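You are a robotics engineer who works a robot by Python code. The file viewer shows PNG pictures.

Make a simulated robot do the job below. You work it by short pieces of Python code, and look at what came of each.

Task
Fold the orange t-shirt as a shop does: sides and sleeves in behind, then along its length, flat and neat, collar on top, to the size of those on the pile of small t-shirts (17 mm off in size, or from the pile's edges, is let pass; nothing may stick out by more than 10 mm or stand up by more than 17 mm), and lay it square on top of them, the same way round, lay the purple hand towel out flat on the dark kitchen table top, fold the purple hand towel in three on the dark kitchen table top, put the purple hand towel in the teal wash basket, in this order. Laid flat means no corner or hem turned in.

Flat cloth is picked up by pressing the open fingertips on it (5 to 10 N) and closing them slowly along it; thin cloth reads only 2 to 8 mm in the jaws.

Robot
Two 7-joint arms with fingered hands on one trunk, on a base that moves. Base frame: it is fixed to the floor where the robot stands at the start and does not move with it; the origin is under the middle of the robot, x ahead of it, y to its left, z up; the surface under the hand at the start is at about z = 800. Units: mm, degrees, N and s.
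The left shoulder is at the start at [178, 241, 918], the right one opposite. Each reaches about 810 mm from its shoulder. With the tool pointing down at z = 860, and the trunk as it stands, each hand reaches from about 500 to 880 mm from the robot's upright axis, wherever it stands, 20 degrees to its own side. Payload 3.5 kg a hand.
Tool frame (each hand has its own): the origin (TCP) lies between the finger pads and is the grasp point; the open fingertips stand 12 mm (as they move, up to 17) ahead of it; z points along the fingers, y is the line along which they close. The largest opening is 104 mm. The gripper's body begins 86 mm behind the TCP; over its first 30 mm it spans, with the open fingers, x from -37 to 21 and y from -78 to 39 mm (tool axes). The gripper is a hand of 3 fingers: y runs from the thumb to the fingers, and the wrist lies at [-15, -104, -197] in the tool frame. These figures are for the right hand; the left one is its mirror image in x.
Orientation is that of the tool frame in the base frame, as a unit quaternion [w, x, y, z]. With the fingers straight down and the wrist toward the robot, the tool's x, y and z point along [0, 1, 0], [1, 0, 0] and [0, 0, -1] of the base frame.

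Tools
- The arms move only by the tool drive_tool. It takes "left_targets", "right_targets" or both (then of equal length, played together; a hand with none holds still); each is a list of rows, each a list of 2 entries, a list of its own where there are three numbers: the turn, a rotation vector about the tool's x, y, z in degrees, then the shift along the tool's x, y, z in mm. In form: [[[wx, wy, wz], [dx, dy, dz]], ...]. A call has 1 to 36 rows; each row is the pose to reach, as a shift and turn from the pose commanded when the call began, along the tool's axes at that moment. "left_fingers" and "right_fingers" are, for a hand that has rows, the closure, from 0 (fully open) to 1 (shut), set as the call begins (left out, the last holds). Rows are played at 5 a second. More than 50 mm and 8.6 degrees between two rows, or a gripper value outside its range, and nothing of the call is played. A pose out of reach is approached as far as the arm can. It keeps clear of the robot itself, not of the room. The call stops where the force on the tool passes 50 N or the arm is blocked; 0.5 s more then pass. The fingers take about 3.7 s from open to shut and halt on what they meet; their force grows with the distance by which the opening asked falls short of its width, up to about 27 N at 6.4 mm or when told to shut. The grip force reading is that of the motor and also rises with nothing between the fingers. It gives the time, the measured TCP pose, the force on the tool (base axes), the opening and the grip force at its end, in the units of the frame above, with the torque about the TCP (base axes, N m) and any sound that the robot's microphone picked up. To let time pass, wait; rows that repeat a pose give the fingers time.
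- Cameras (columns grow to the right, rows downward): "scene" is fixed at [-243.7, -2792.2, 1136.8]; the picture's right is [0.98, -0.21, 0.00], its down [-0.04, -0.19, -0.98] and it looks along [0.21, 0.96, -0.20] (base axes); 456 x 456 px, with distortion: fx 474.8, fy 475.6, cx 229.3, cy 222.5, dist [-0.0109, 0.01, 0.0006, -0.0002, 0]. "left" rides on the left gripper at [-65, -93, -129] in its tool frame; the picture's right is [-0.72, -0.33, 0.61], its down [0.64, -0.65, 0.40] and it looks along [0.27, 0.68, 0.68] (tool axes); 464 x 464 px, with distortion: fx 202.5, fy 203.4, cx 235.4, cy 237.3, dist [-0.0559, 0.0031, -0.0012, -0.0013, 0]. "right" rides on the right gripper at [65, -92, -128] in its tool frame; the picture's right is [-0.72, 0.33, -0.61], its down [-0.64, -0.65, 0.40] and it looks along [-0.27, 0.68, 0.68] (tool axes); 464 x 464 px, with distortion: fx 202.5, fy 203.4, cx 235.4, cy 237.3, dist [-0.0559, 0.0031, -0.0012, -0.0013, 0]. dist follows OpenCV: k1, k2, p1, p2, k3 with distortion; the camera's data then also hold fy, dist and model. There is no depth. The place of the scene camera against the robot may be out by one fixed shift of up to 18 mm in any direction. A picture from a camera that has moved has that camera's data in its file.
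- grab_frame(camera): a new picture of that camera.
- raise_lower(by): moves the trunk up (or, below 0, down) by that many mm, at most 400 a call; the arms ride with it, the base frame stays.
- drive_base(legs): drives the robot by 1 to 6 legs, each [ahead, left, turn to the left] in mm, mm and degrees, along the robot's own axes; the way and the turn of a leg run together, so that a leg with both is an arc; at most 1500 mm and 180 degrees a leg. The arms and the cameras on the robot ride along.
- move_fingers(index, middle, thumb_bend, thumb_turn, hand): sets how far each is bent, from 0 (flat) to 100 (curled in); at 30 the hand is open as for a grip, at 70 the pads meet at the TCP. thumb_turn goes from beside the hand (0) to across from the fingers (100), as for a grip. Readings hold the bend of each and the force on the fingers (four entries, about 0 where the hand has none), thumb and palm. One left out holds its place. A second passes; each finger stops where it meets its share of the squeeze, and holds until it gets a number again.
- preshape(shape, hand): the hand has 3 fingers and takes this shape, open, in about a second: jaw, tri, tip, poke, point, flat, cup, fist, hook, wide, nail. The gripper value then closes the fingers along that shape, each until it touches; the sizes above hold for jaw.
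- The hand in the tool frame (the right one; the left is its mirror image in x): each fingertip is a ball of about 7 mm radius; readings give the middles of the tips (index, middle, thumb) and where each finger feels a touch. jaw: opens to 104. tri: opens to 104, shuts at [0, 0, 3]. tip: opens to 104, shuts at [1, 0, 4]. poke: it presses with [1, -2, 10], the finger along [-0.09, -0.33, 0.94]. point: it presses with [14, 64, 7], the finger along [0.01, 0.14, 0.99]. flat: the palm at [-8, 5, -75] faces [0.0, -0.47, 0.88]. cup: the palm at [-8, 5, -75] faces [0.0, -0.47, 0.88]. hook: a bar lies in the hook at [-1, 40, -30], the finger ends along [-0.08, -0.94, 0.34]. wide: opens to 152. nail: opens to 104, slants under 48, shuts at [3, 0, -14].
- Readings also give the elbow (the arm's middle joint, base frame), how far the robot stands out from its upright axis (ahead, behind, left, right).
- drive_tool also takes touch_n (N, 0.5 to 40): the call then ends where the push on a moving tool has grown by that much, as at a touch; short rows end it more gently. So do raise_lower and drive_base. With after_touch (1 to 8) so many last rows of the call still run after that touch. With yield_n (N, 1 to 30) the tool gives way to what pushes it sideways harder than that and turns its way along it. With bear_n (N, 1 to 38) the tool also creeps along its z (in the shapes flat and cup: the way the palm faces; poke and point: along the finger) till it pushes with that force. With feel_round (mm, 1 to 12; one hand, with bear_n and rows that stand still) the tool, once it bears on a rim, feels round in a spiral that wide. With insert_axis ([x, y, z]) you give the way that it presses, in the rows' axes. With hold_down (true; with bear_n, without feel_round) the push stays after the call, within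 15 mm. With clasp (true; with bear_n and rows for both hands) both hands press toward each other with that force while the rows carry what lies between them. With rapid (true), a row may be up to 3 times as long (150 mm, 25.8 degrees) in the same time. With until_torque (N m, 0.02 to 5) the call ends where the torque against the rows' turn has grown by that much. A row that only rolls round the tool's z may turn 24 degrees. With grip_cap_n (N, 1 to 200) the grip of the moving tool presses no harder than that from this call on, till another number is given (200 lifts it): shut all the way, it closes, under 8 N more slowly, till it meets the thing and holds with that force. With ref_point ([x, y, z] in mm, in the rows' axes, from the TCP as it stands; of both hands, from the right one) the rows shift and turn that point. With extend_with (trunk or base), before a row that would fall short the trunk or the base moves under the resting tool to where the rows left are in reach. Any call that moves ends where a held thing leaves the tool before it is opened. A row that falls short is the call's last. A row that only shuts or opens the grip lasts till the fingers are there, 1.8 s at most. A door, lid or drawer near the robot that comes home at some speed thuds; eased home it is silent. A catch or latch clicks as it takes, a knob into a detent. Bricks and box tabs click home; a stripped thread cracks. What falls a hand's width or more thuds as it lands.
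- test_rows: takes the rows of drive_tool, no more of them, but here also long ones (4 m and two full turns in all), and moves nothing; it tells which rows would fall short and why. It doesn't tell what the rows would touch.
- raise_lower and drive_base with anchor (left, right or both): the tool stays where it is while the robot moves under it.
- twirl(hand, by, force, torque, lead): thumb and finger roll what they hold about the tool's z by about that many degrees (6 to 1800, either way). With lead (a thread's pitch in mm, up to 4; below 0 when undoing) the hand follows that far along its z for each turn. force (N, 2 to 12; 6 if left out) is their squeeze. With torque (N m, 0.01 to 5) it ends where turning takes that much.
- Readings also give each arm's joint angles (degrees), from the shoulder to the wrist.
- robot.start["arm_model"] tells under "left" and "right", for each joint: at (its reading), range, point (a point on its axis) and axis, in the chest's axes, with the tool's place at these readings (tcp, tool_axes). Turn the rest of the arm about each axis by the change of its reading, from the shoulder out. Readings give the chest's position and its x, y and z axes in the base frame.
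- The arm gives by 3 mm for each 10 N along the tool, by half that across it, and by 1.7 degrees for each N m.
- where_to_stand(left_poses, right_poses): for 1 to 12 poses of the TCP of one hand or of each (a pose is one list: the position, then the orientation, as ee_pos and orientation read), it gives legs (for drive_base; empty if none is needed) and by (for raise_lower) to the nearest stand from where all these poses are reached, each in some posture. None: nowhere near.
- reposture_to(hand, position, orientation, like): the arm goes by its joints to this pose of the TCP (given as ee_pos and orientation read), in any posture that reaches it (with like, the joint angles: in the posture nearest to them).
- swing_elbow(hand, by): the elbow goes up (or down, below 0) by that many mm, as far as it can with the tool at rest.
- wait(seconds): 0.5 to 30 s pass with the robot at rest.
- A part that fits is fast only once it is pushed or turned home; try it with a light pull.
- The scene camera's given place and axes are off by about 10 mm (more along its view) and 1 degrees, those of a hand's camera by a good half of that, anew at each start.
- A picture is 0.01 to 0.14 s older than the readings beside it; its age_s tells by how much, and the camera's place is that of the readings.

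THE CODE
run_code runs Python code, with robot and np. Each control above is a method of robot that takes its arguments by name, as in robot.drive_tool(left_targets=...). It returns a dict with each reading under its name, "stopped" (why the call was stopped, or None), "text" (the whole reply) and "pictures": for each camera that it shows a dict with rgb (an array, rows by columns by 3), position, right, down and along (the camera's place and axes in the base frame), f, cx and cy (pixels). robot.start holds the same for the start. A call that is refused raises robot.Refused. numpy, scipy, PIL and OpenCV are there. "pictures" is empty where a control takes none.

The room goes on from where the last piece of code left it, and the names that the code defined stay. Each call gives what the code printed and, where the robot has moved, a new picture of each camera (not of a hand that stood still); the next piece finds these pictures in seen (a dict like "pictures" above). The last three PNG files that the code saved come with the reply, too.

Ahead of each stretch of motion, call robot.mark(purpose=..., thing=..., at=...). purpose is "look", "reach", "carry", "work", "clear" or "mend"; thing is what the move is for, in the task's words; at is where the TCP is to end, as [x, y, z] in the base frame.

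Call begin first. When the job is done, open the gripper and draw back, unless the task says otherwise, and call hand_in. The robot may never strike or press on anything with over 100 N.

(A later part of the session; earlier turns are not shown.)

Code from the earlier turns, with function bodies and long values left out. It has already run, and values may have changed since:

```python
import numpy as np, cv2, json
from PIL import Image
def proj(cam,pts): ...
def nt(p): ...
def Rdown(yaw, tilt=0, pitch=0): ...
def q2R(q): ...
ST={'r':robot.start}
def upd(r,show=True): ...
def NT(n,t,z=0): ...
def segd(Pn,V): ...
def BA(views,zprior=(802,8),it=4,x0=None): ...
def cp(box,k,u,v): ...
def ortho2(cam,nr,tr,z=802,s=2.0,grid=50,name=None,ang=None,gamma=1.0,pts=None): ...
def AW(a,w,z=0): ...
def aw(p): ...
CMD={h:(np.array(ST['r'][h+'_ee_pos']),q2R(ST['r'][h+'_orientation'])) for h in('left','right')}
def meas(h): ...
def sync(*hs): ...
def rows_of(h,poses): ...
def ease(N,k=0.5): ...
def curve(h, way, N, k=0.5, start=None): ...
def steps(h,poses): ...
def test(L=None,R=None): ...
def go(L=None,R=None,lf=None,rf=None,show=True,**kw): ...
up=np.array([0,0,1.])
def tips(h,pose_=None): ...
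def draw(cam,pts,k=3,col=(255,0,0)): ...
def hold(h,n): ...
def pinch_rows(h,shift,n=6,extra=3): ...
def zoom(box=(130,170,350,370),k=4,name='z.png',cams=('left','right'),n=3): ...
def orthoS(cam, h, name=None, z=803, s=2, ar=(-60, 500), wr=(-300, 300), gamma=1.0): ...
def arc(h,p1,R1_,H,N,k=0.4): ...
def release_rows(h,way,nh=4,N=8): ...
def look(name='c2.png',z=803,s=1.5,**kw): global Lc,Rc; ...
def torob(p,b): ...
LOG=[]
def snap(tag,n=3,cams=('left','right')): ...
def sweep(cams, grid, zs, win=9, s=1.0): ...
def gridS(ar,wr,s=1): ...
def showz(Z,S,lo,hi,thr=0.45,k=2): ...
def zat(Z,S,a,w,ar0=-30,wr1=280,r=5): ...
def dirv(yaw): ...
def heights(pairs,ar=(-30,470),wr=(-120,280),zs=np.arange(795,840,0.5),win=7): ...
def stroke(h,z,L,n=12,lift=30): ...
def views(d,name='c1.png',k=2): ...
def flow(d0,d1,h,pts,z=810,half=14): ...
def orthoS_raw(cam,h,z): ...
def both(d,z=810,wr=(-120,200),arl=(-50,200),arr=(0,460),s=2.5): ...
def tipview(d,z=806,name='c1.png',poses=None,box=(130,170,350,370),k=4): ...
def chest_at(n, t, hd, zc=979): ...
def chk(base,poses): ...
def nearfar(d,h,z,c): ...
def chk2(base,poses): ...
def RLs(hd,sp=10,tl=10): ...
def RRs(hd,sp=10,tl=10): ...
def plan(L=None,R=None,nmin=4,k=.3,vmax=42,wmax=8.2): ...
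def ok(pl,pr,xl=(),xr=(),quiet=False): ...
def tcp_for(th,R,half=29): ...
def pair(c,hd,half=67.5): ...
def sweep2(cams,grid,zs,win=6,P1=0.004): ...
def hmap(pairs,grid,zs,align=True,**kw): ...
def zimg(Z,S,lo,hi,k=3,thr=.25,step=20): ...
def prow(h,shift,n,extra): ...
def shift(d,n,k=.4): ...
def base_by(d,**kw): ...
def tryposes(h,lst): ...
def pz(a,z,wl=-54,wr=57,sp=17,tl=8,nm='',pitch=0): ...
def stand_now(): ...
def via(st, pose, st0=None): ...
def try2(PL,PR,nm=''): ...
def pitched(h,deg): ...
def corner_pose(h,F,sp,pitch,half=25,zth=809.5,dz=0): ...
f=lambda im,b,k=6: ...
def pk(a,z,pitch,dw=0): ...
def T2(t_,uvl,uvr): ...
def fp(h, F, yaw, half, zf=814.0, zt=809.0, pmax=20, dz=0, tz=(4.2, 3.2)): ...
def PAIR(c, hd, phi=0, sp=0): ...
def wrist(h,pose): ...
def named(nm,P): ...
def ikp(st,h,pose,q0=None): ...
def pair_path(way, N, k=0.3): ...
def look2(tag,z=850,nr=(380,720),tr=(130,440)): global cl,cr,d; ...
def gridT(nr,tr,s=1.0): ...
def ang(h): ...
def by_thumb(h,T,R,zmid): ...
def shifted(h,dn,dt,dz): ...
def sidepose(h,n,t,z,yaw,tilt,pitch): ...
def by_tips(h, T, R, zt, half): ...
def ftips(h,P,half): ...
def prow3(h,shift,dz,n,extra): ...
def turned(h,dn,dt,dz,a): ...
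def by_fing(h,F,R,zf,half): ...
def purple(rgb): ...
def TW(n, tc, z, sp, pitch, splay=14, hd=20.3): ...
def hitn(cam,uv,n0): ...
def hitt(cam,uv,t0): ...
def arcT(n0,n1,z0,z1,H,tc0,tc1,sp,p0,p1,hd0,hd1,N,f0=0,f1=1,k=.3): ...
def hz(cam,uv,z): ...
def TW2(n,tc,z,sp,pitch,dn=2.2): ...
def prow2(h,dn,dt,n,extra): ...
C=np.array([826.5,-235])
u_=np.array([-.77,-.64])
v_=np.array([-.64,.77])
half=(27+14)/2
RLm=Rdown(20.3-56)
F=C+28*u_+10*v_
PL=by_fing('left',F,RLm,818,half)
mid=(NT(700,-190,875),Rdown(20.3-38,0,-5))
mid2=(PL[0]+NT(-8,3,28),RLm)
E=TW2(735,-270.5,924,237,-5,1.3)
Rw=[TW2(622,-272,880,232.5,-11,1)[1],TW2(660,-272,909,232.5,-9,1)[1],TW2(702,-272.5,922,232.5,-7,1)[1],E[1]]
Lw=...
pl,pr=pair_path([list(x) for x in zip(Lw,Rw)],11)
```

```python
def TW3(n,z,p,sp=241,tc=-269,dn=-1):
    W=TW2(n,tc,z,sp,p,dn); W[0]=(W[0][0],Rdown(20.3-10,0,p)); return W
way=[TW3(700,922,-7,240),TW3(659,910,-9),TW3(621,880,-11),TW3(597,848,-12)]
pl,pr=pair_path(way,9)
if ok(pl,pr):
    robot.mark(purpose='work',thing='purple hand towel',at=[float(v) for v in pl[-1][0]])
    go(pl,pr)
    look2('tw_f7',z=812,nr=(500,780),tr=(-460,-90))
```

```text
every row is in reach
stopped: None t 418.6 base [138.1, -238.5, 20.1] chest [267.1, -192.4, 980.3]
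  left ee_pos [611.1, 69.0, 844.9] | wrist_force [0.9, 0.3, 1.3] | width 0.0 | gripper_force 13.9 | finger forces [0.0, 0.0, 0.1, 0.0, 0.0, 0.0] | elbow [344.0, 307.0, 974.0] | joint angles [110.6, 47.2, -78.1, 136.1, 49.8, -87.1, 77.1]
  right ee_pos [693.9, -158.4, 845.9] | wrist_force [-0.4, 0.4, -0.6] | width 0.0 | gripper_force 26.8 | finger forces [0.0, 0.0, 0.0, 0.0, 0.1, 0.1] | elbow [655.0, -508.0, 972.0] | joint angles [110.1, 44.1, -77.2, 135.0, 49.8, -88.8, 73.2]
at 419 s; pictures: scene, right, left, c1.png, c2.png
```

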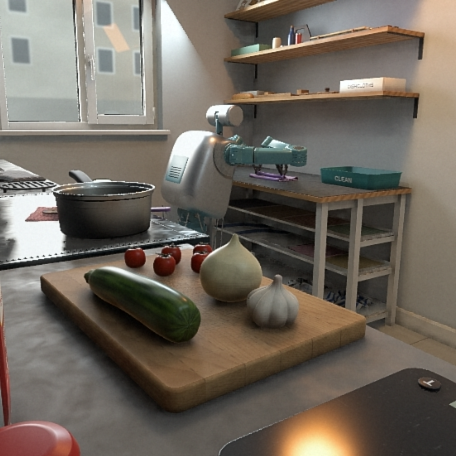

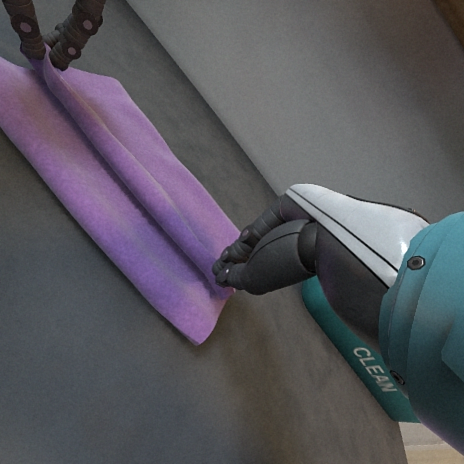

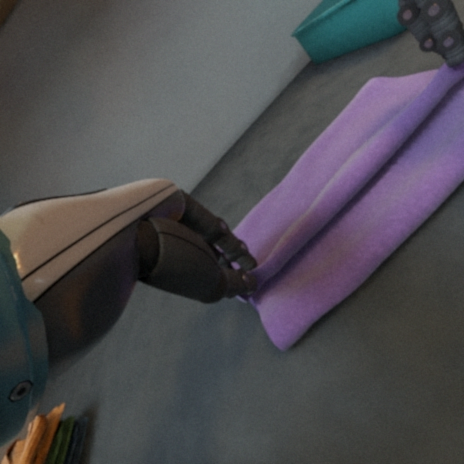

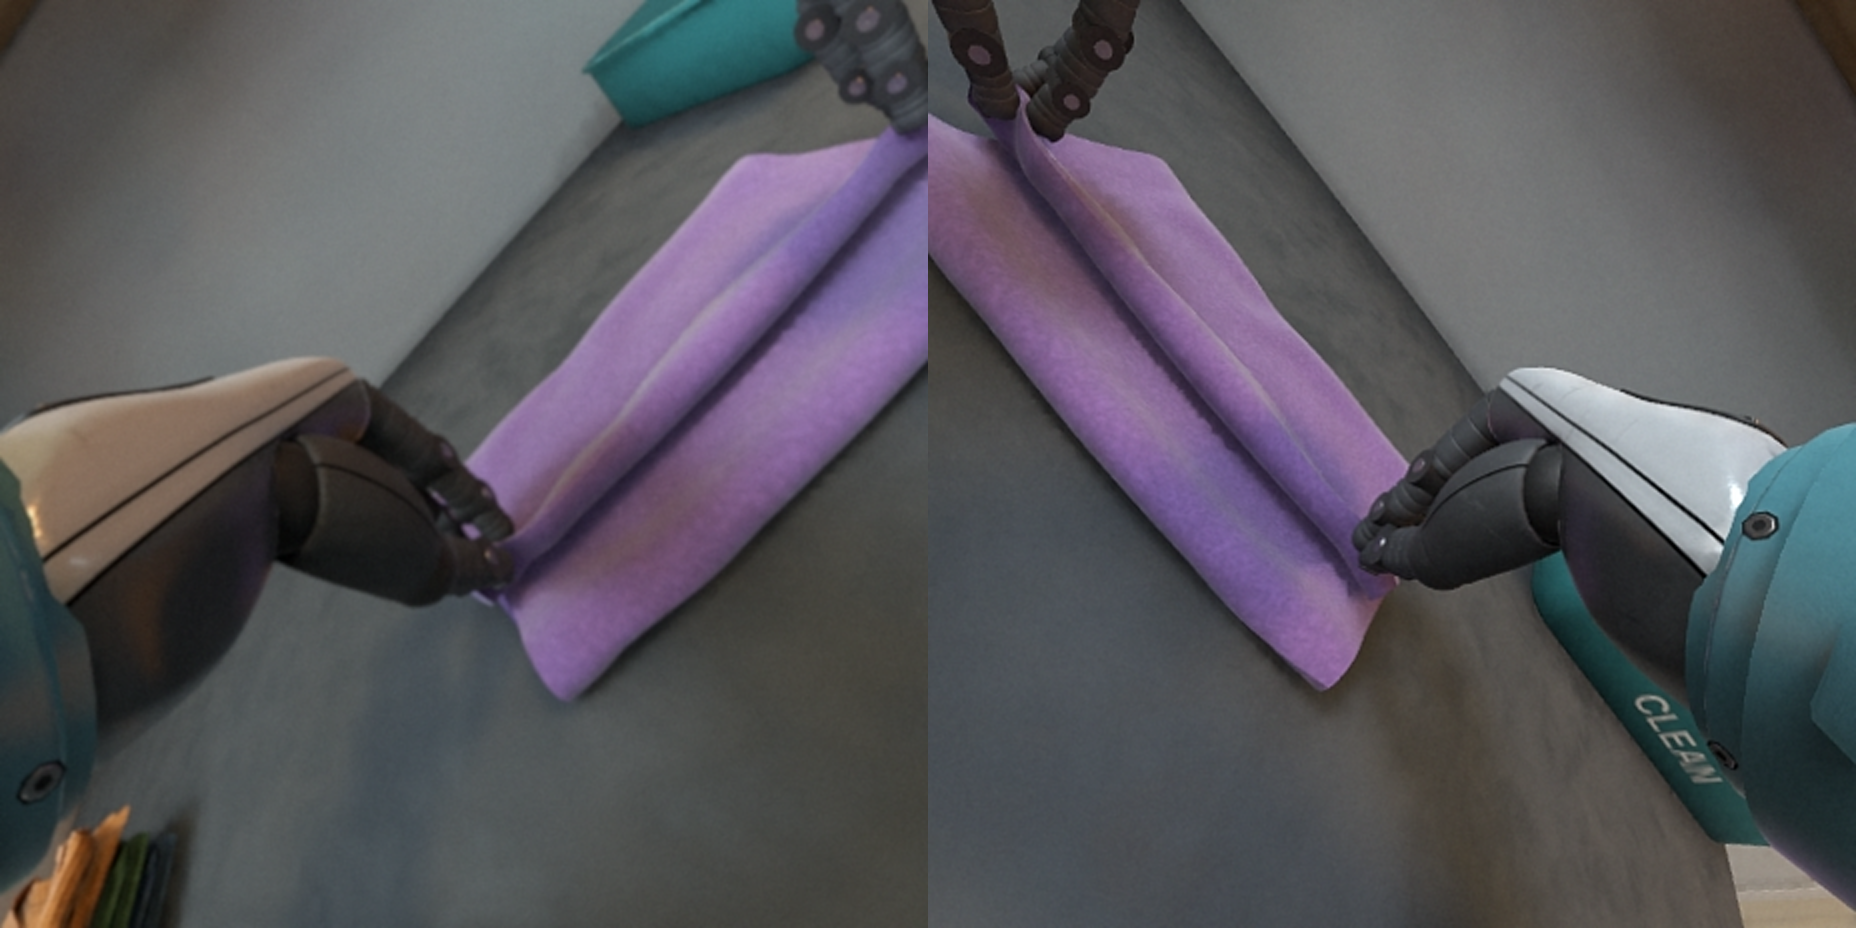

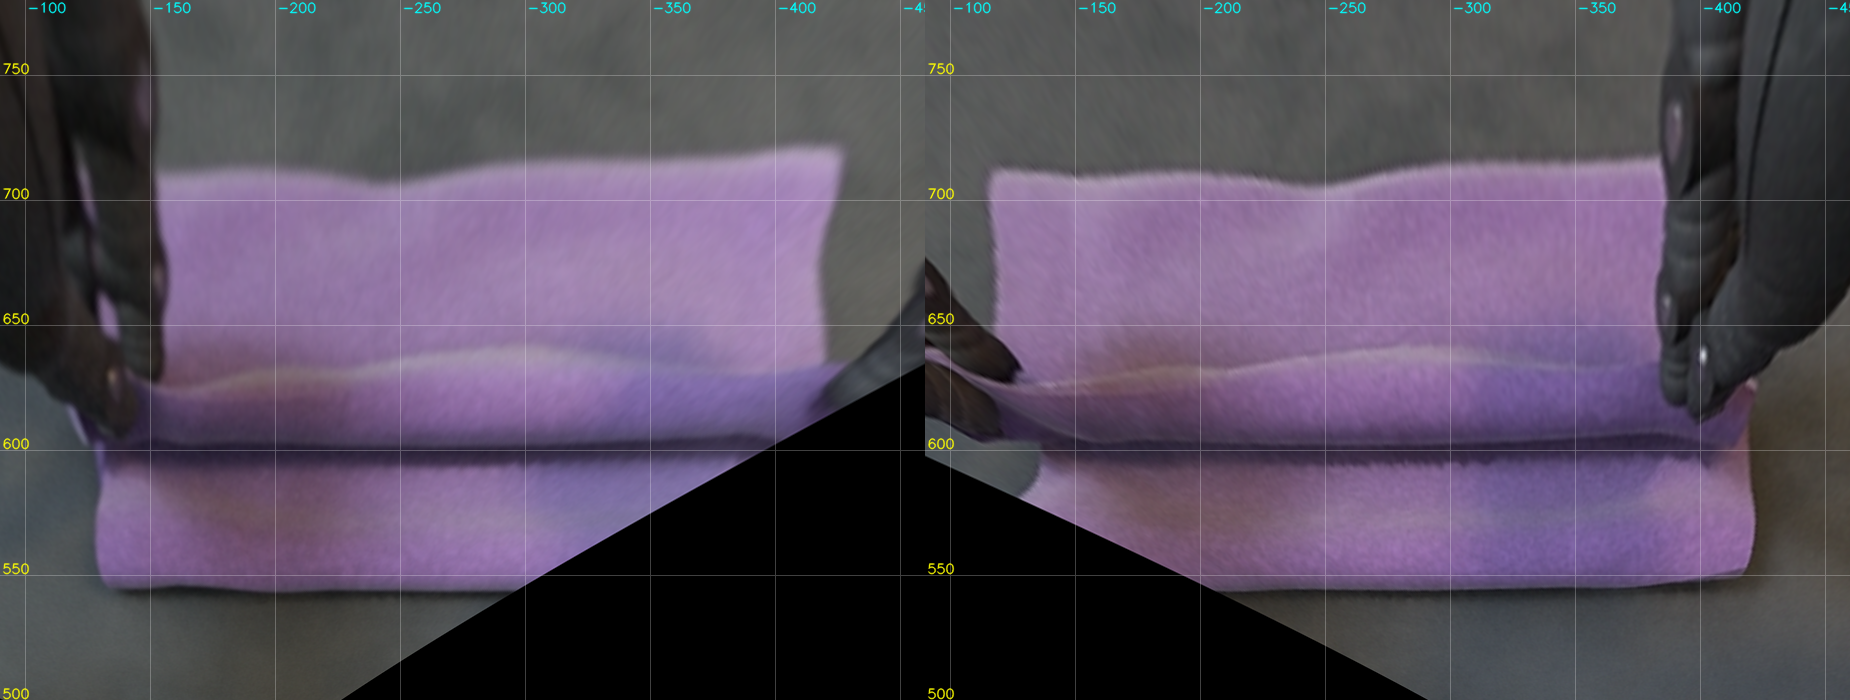

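```python
pl,pr=pair_path([TW3(588,835,-9,241,-270,-1)],3)
sv=dict(CMD); CMD['left'],CMD['right']=pl[-1],pr[-1]
a,b=pair_path([TW3(588,839,-8,241,-270,-1)],5)
CMD['left'],CMD['right']=a[-1],b[-1]
ql,qr=pair_path([TW3(578,862,-8,236,-271,-1),TW2(572,-272,900,205,-8,0)],7); CMD.update(sv)
if ok(pl+a+ql,pr+b+qr):
    robot.mark(purpose='work',thing='purple hand towel',at=[float(v) for v in pl[-1][0]])
    go(pl,pr,show=False)
    robot.mark(purpose='clear',thing='purple hand towel',at=[float(v) for v in ql[-1][0]])
    go(a+ql,b+qr,lf=0.58,rf=0.58)
    look2('tw_f8',z=812,nr=(500,780),tr=(-460,-90))
```

```text
every row is in reach
stopped: None t 422.8 base [138.1, -238.5, 20.1] chest [266.6, -192.6, 981.5]
  left ee_pos [594.4, 40.0, 897.2] | wrist_force [-0.4, 1.5, 0.5] | width 42.8 | gripper_force 0.1 | finger forces [0.0, 0.0, 0.1, 0.0, 0.1, 0.1] | elbow [370.0, 289.0, 1010.0] | joint angles [118.0, 40.6, -71.8, 133.1, 64.7, -94.4, 73.8]
  right ee_pos [667.2, -152.4, 897.4] | wrist_force [-0.2, -0.1, -1.0] | width 43.6 | gripper_force 0.1 | finger forces [0.0, 0.0, 0.0, 0.1, 0.1, 0.0] | elbow [659.0, -486.0, 1008.0] | joint angles [117.6, 39.4, -71.5, 132.1, 64.6, -94.8, 73.5]
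at 423 s; pictures: scene, right, left, c1.png, c2.png
```

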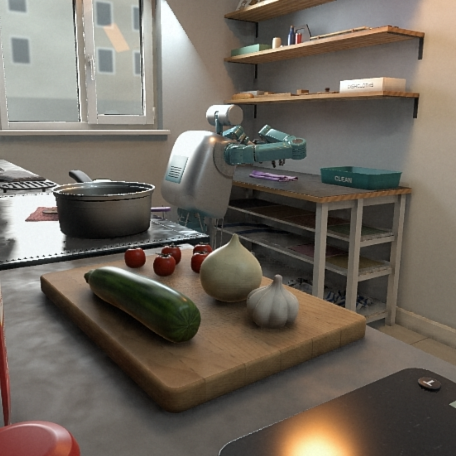

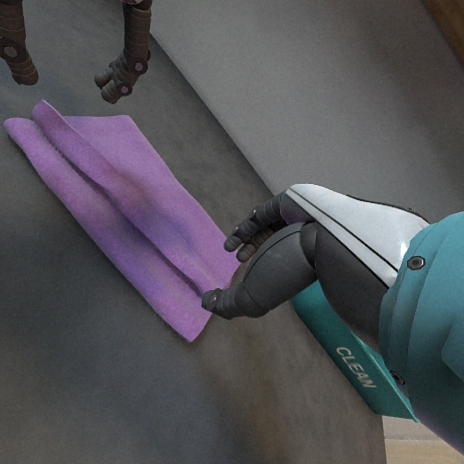

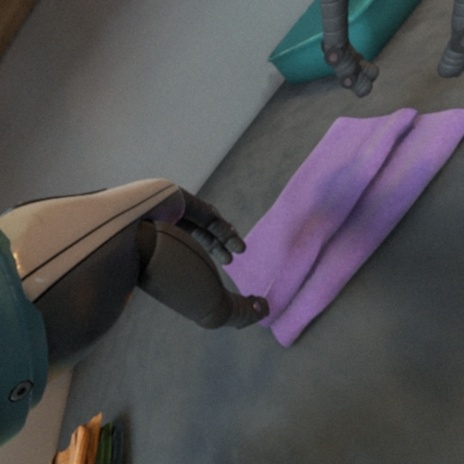

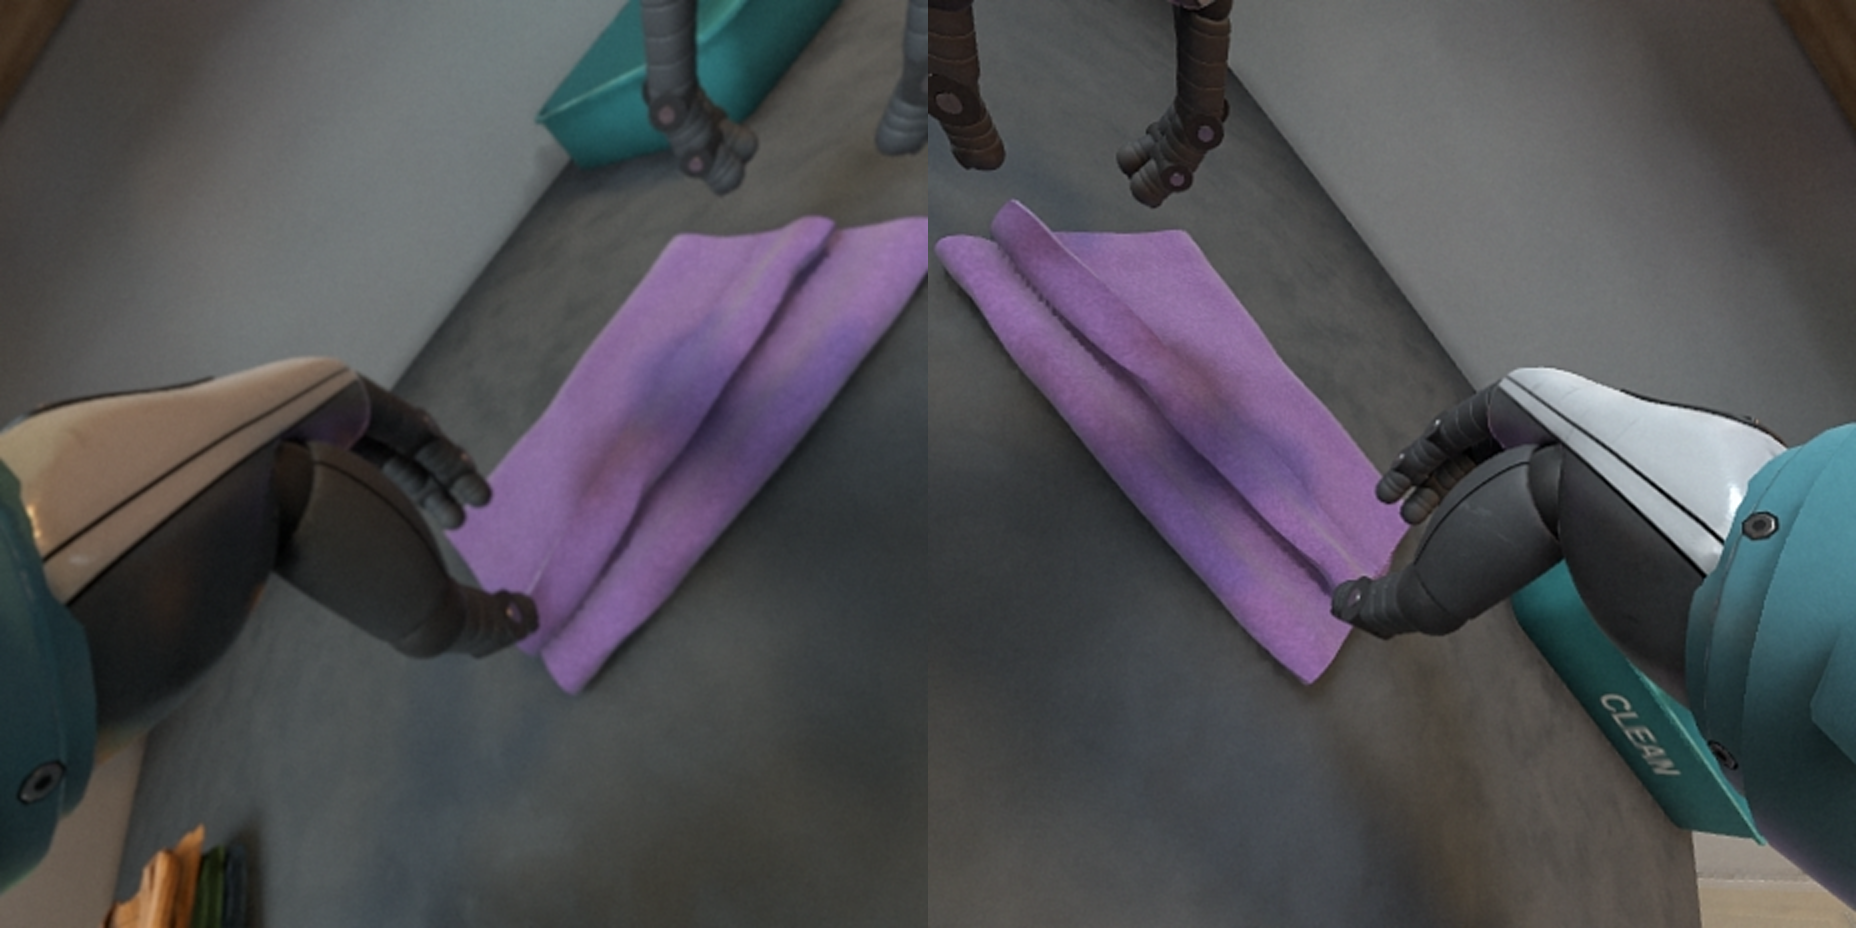

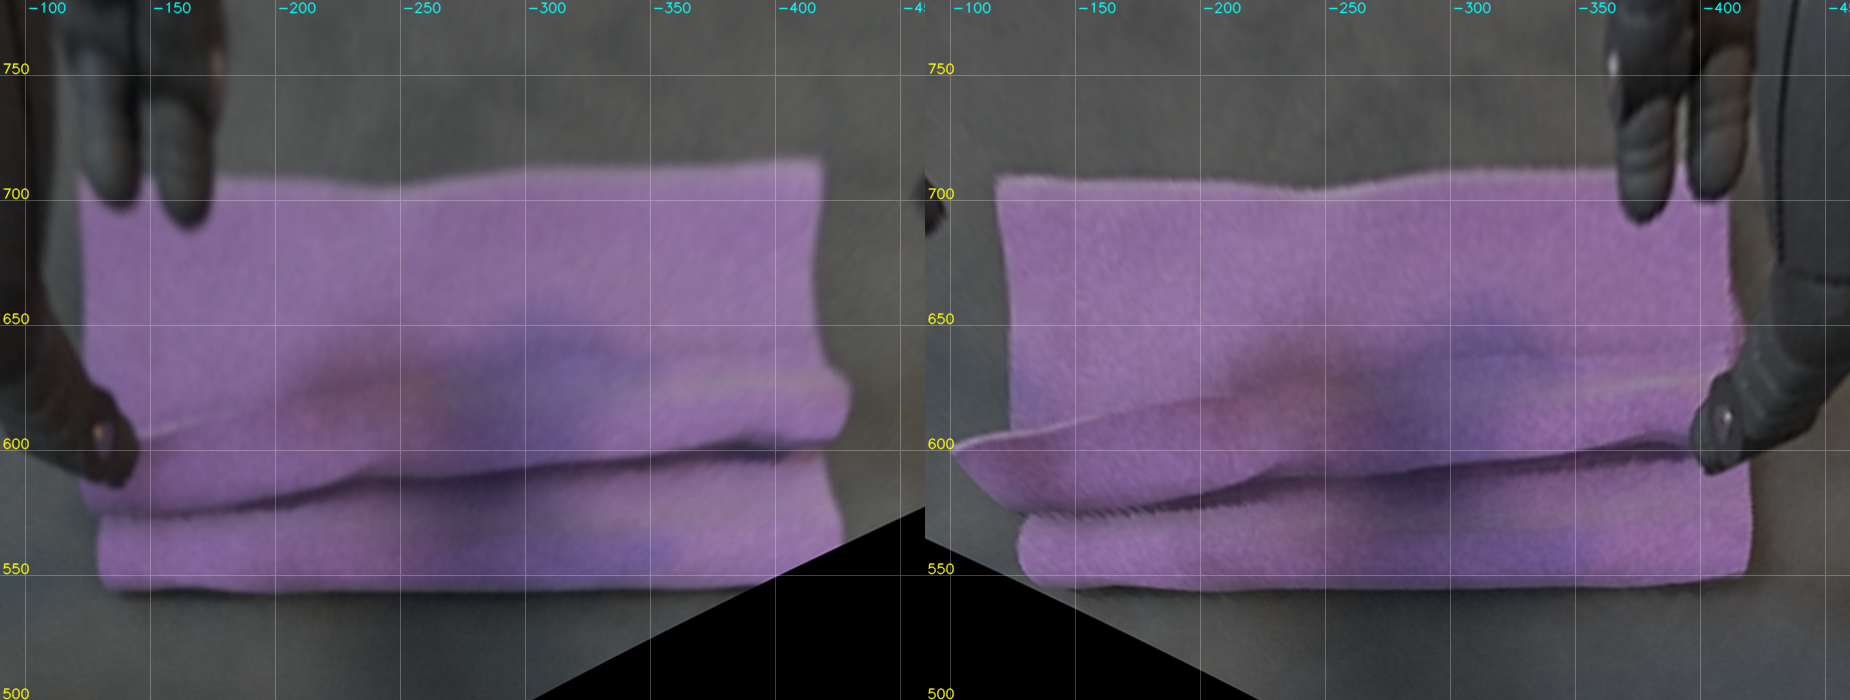

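```python
def sweep2(cams,grid,zs,win=6,P1=0.004):
    gs=[np.log(c['rgb'].astype(np.float32).mean(2)+5) for c in cams]; sc=[]
    for z in zs:
        ims=[];vs=[]
        for c,g in zip(cams,gs):
            uv=np.nan_to_num(proj(c,grid+up*z),nan=-10).astype(np.float32)
            I=c['rgb'].astype(int); om=(I[...,2]-I[...,1]>12)&(I[...,0]-I[...,1]>4)
            v=cv2.remap(om.astype(np.float32),uv[...,0],uv[...,1],cv2.INTER_LINEAR,borderValue=0)
            im=cv2.remap(g,uv[...,0],uv[...,1],cv2.INTER_CUBIC,borderMode=cv2.BORDER_REPLICATE)
            im=cv2.GaussianBlur(im,(0,0),0.9)-cv2.GaussianBlur(im,(0,0),2.5); ims.append(np.tanh(im/0.01)*v);vs.append(v)
        t=0;n=0
        G=lambda x:cv2.GaussianBlur(x,(0,0),win/2)
        for i in range(len(ims)):
            for j in range(i):
                a,b=ims[i],ims[j];w=G(vs[i]*vs[j]);t=t+w*G(a*b)/np.sqrt(G(a*a)*G(b*b)+1e-3);n=n+w
        sc.append(t/np.maximum(n,0.8))
    sc=np.array(sc); cost=1-sc; agg=np.zeros_like(cost)
    for axis in(1,2):
        for rev in(False,True):
            c=np.moveaxis(cost,axis,0); c=c[::-1] if rev else c; L=np.zeros_like(c); L[0]=c[0]
            for i in range(1,len(c)):
                p=L[i-1]; m=p.min(0,keepdims=True); q=p.copy()
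                for dd in(1,2,3):
                    q[dd:]=np.minimum(q[dd:],p[:-dd]+0.06*dd**1.5); q[:-dd]=np.minimum(q[:-dd],p[dd:]+0.06*dd**1.5)
                L[i]=c[i]+np.minimum(q,m+2.5)-m
            L=L[::-1] if rev else L; agg+=np.moveaxis(L,0,axis)
    k=agg.argmin(0); return np.array(zs)[k],np.take_along_axis(sc,k[None],0)[0]
d=snap('tw_f8b',10)
G=gridT((530,730),(-430,-110),1.0); zs=np.arange(797,850,1.0)
Z,S=hmap([(d,'left'),(d,'right')],G,zs,win=8)
Image.fromarray(zimg(Z,S,800,840,k=4,thr=.15,step=12)).save('c1.png')
ns=np.arange(730,530,-1.0)
for t0 in(-178,-270,-365):
    c=int(-110-t0)
    print(t0,[(int(ns[i]),int(np.nanmedian(Z[i-2:i+3,c-12:c+12]))) for i in range(20,190,8)])
```

```text
shift 0; -178 [(710, 807), (702, 813), (694, 820), (686, 824), (678, 811), (670, 811), (662, 811), (654, 810), (646, 810), (638, 810), (630, 810), (622, 837), (614, 835), (606, 837), (598, 797), (590, 805), (582, 813), (574, 818), (566, 821), (558, 829), (550, 812), (542, 834)]
-270 [(710, 808), (702, 813), (694, 815), (686, 825), (678, 828), (670, 812), (662, 811), (654, 811), (646, 811), (638, 811), (630, 817), (622, 818), (614, 822), (606, 823), (598, 823), (590, 820), (582, 821), (574, 827), (566, 815), (558, 815), (550, 814), (542, 825)]
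-365 [(710, 809), (702, 816), (694, 822), (686, 822), (678, 813), (670, 813), (662, 813), (654, 813), (646, 813), (638, 814), (630, 821), (622, 828), (614, 828), (606, 827), (598, 824), (590, 825), (582, 827), (574, 836), (566, 844), (558, 818), (550, 816), (542, 826)]
at 423 s; pictures: c1.png
```

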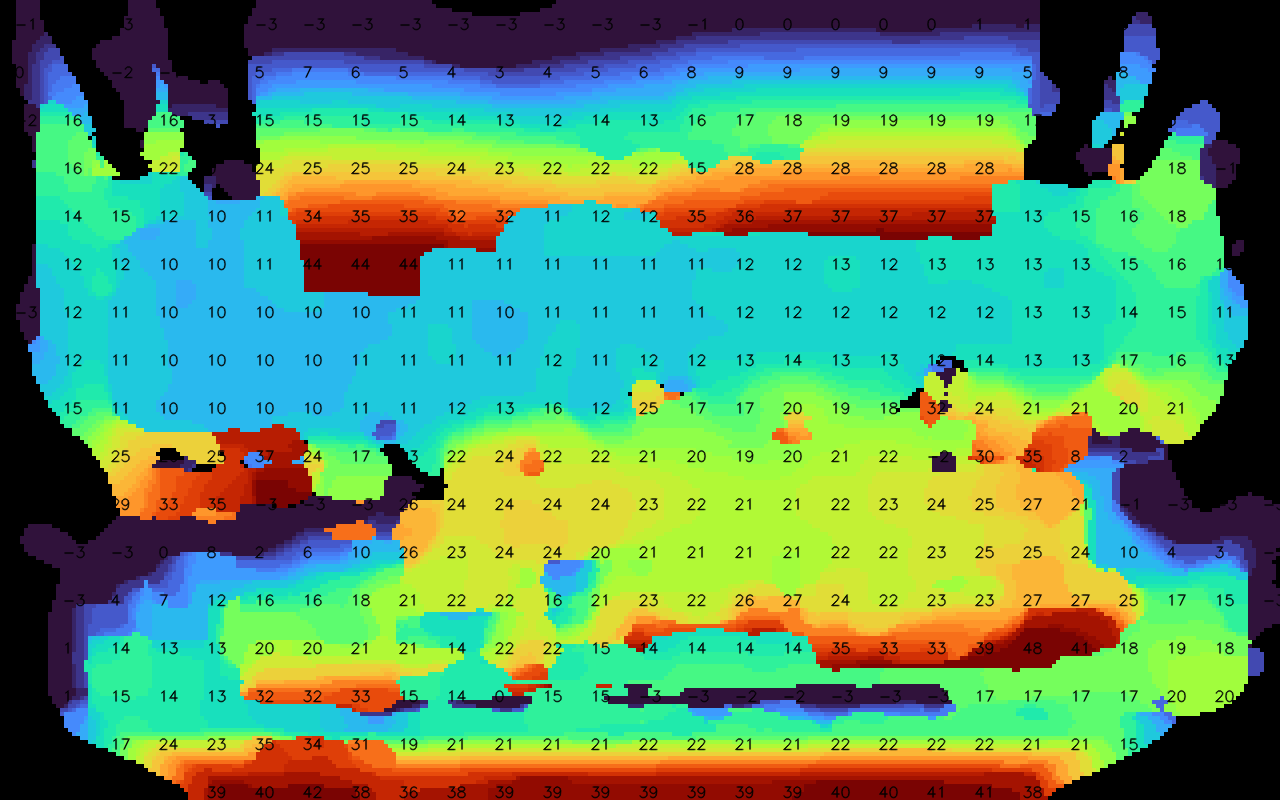

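```python
half=(43+14)/2
def FP(n,zl,zr,p,tl=-174,tr=-370):
    W=TW(0,0,0,245,p); return [by_fing('left',(n,tl),W[0][1],zl,half),by_fing('right',(n+2,tr),W[1][1],zr,half)]
appr=[FP(655,872,873,14),FP(674,842,843,23),FP(664,827,828,24)]
strk=[FP(635,825.5,826.5,24),FP(605,827,828,24),FP(578,833,834,24),FP(552,837,838,24),FP(532,842,843,23)]
pl,pr=pair_path(appr,8)
sv=dict(CMD); CMD['left'],CMD['right']=pl[-1],pr[-1]
a,b=pair_path(strk,13)
CMD['left'],CMD['right']=a[-1],b[-1]
ql,qr=pair_path([FP(535,868,868,17),TW2(560,-272,890,195,0,0)],6); CMD.update(sv)
print(steps('left',pl+a+ql))
if ok(pl+a+ql,pr+b+qr):
    robot.mark(purpose='mend',thing='purple hand towel',at=[float(v) for v in a[-1][0]])
    go(pl+a+ql,pr+b+qr)
    look2('tw_f9',z=814,nr=(500,780),tr=(-460,-90))
```

```text
(np.float64(19.527334035519438), np.float64(5.127035816687258))
every row is in reach
stopped: None t 428.7 base [138.1, -238.5, 20.1] chest [266.8, -192.4, 980.6]
  left ee_pos [584.8, 31.3, 887.8] | wrist_force [-0.5, 0.4, -0.1] | width 42.8 | gripper_force 0.0 | finger forces [0.1, 0.0, 0.0, 0.1, 0.0, 0.0] | elbow [375.0, 285.0, 1011.0] | joint angles [118.6, 39.3, -72.0, 129.4, 72.5, -94.3, 73.5]
  right ee_pos [654.0, -151.5, 888.1] | wrist_force [0.0, -0.2, 0.1] | width 43.6 | gripper_force 0.0 | finger forces [0.0, 0.1, 0.0, 0.0, 0.1, 0.0] | elbow [661.0, -478.0, 1010.0] | joint angles [118.2, 37.8, -71.6, 128.3, 72.2, -95.2, 73.4]
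at 429 s; pictures: scene, right, left, c1.png, c2.png
```

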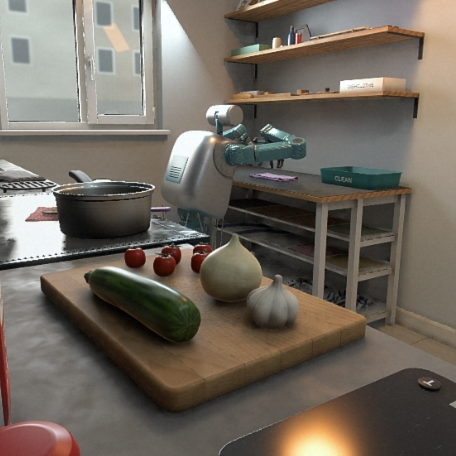

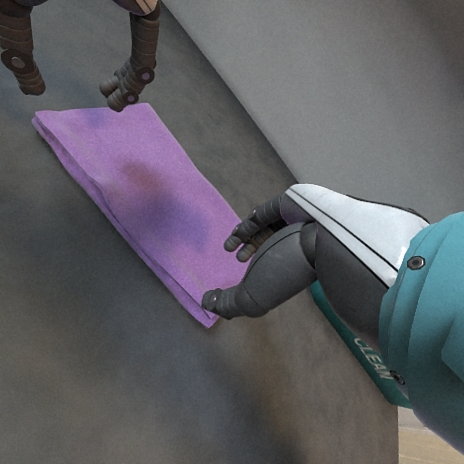

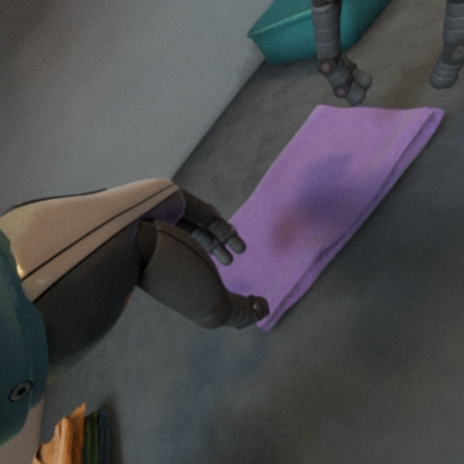

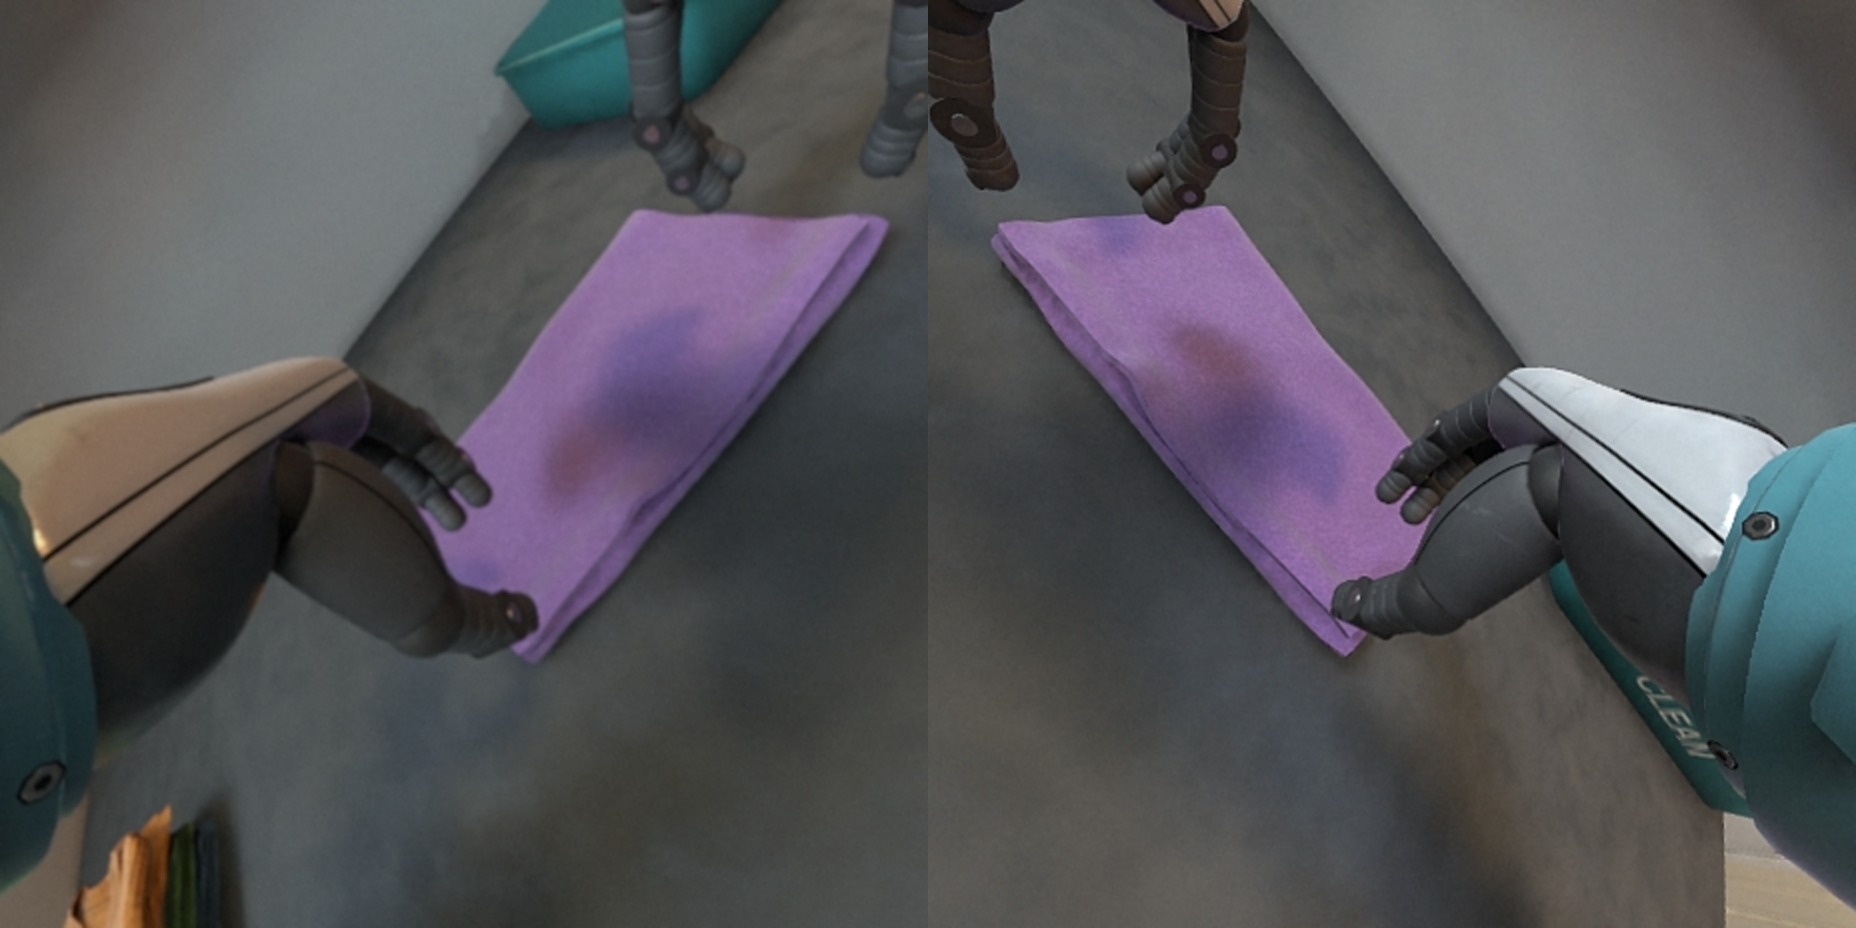

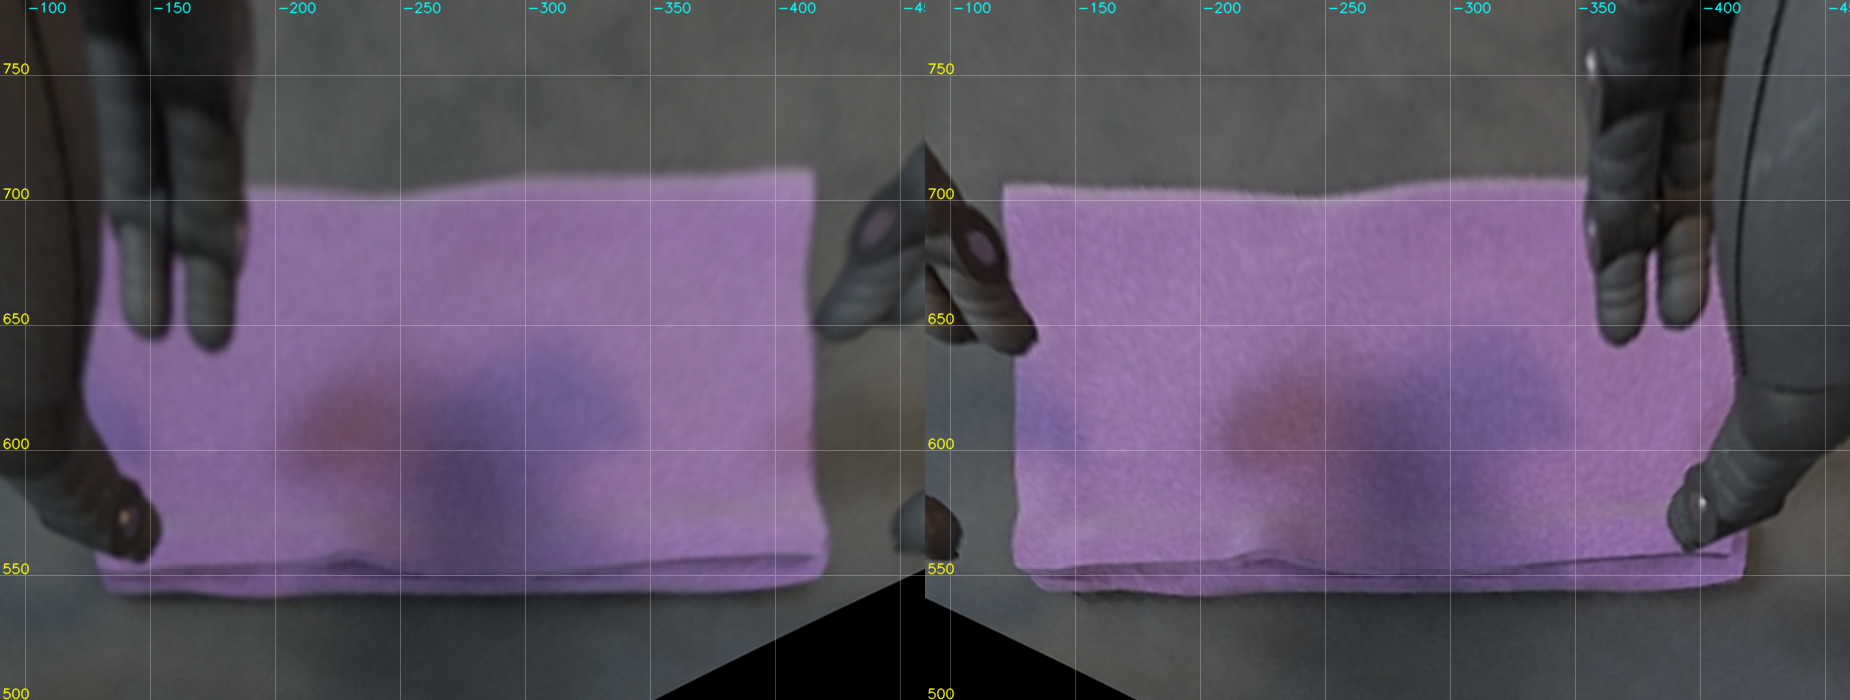

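```python
upd(robot.wait(seconds=2),False)
d=snap('tw_f9b',10)
G=gridT((530,730),(-430,-110),1.0); zs=np.arange(797,840,1.0)
Z,S=hmap([(d,'left'),(d,'right')],G,zs,win=8)
Image.fromarray(zimg(Z,S,800,840,k=4,thr=.15,step=12)).save('c1.png')
print([ (i,x['tag']) for i,x in enumerate(LOG) if str(x['tag']).startswith('tw')])
ims=[]
for tag,h in(('tw0','left'),('tw0','right'),('tw_f6','right'),('tw_f4','left')):
    dd=[x for x in LOG if x['tag']==tag][-1]; ims.append(cv2.resize(dd[h]['rgb'],None,fx=2,fy=2,interpolation=cv2.INTER_CUBIC))
    print(tag,h,np.round(nt(np.array(dd[h]['position']))))
Image.fromarray(np.vstack([np.hstack(ims[:2]),np.hstack(ims[2:])])).save('c2.png')
```

```text
shift 0; [(104, 'tw0'), (105, 'tw1'), (106, 'tw2'), (107, 'tw3'), (108, 'tw4'), (109, 'tw5'), (110, 'tw6'), (111, 'tw7'), (112, 'tw8'), (113, 'tw9'), (114, 'tw10'), (115, 'tw_after'), (116, 'tw_flat1'), (117, 'tw_flat2'), (118, 'tw_n0'), (119, 'tw_n1'), (120, 'tw_n2'), (121, 'tw_n3'), (122, 'tw_n4'), (123, 'tw_f0'), (124, 'tw_f1'), (125, 'tw_f2'), (126, 'tw_f3'), (127, 'tw_f3b'), (128, 'tw_f4'), (129, 'tw_f5'), (130, 'tw_f6'), (131, 'tw_f7'), (132, 'tw_f8'), (133, 'tw_f8b'), (134, 'tw_f9'), (135, 'tw_f9b')]
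tw0 left [ 432. -622. 1133.]
tw0 right [ 436. -787. 1134.]
tw_f6 right [ 622. -349. 1040.]
tw_f4 left [ 679. -188.  947.]
at 431 s; pictures: scene, c1.png, c2.png
```

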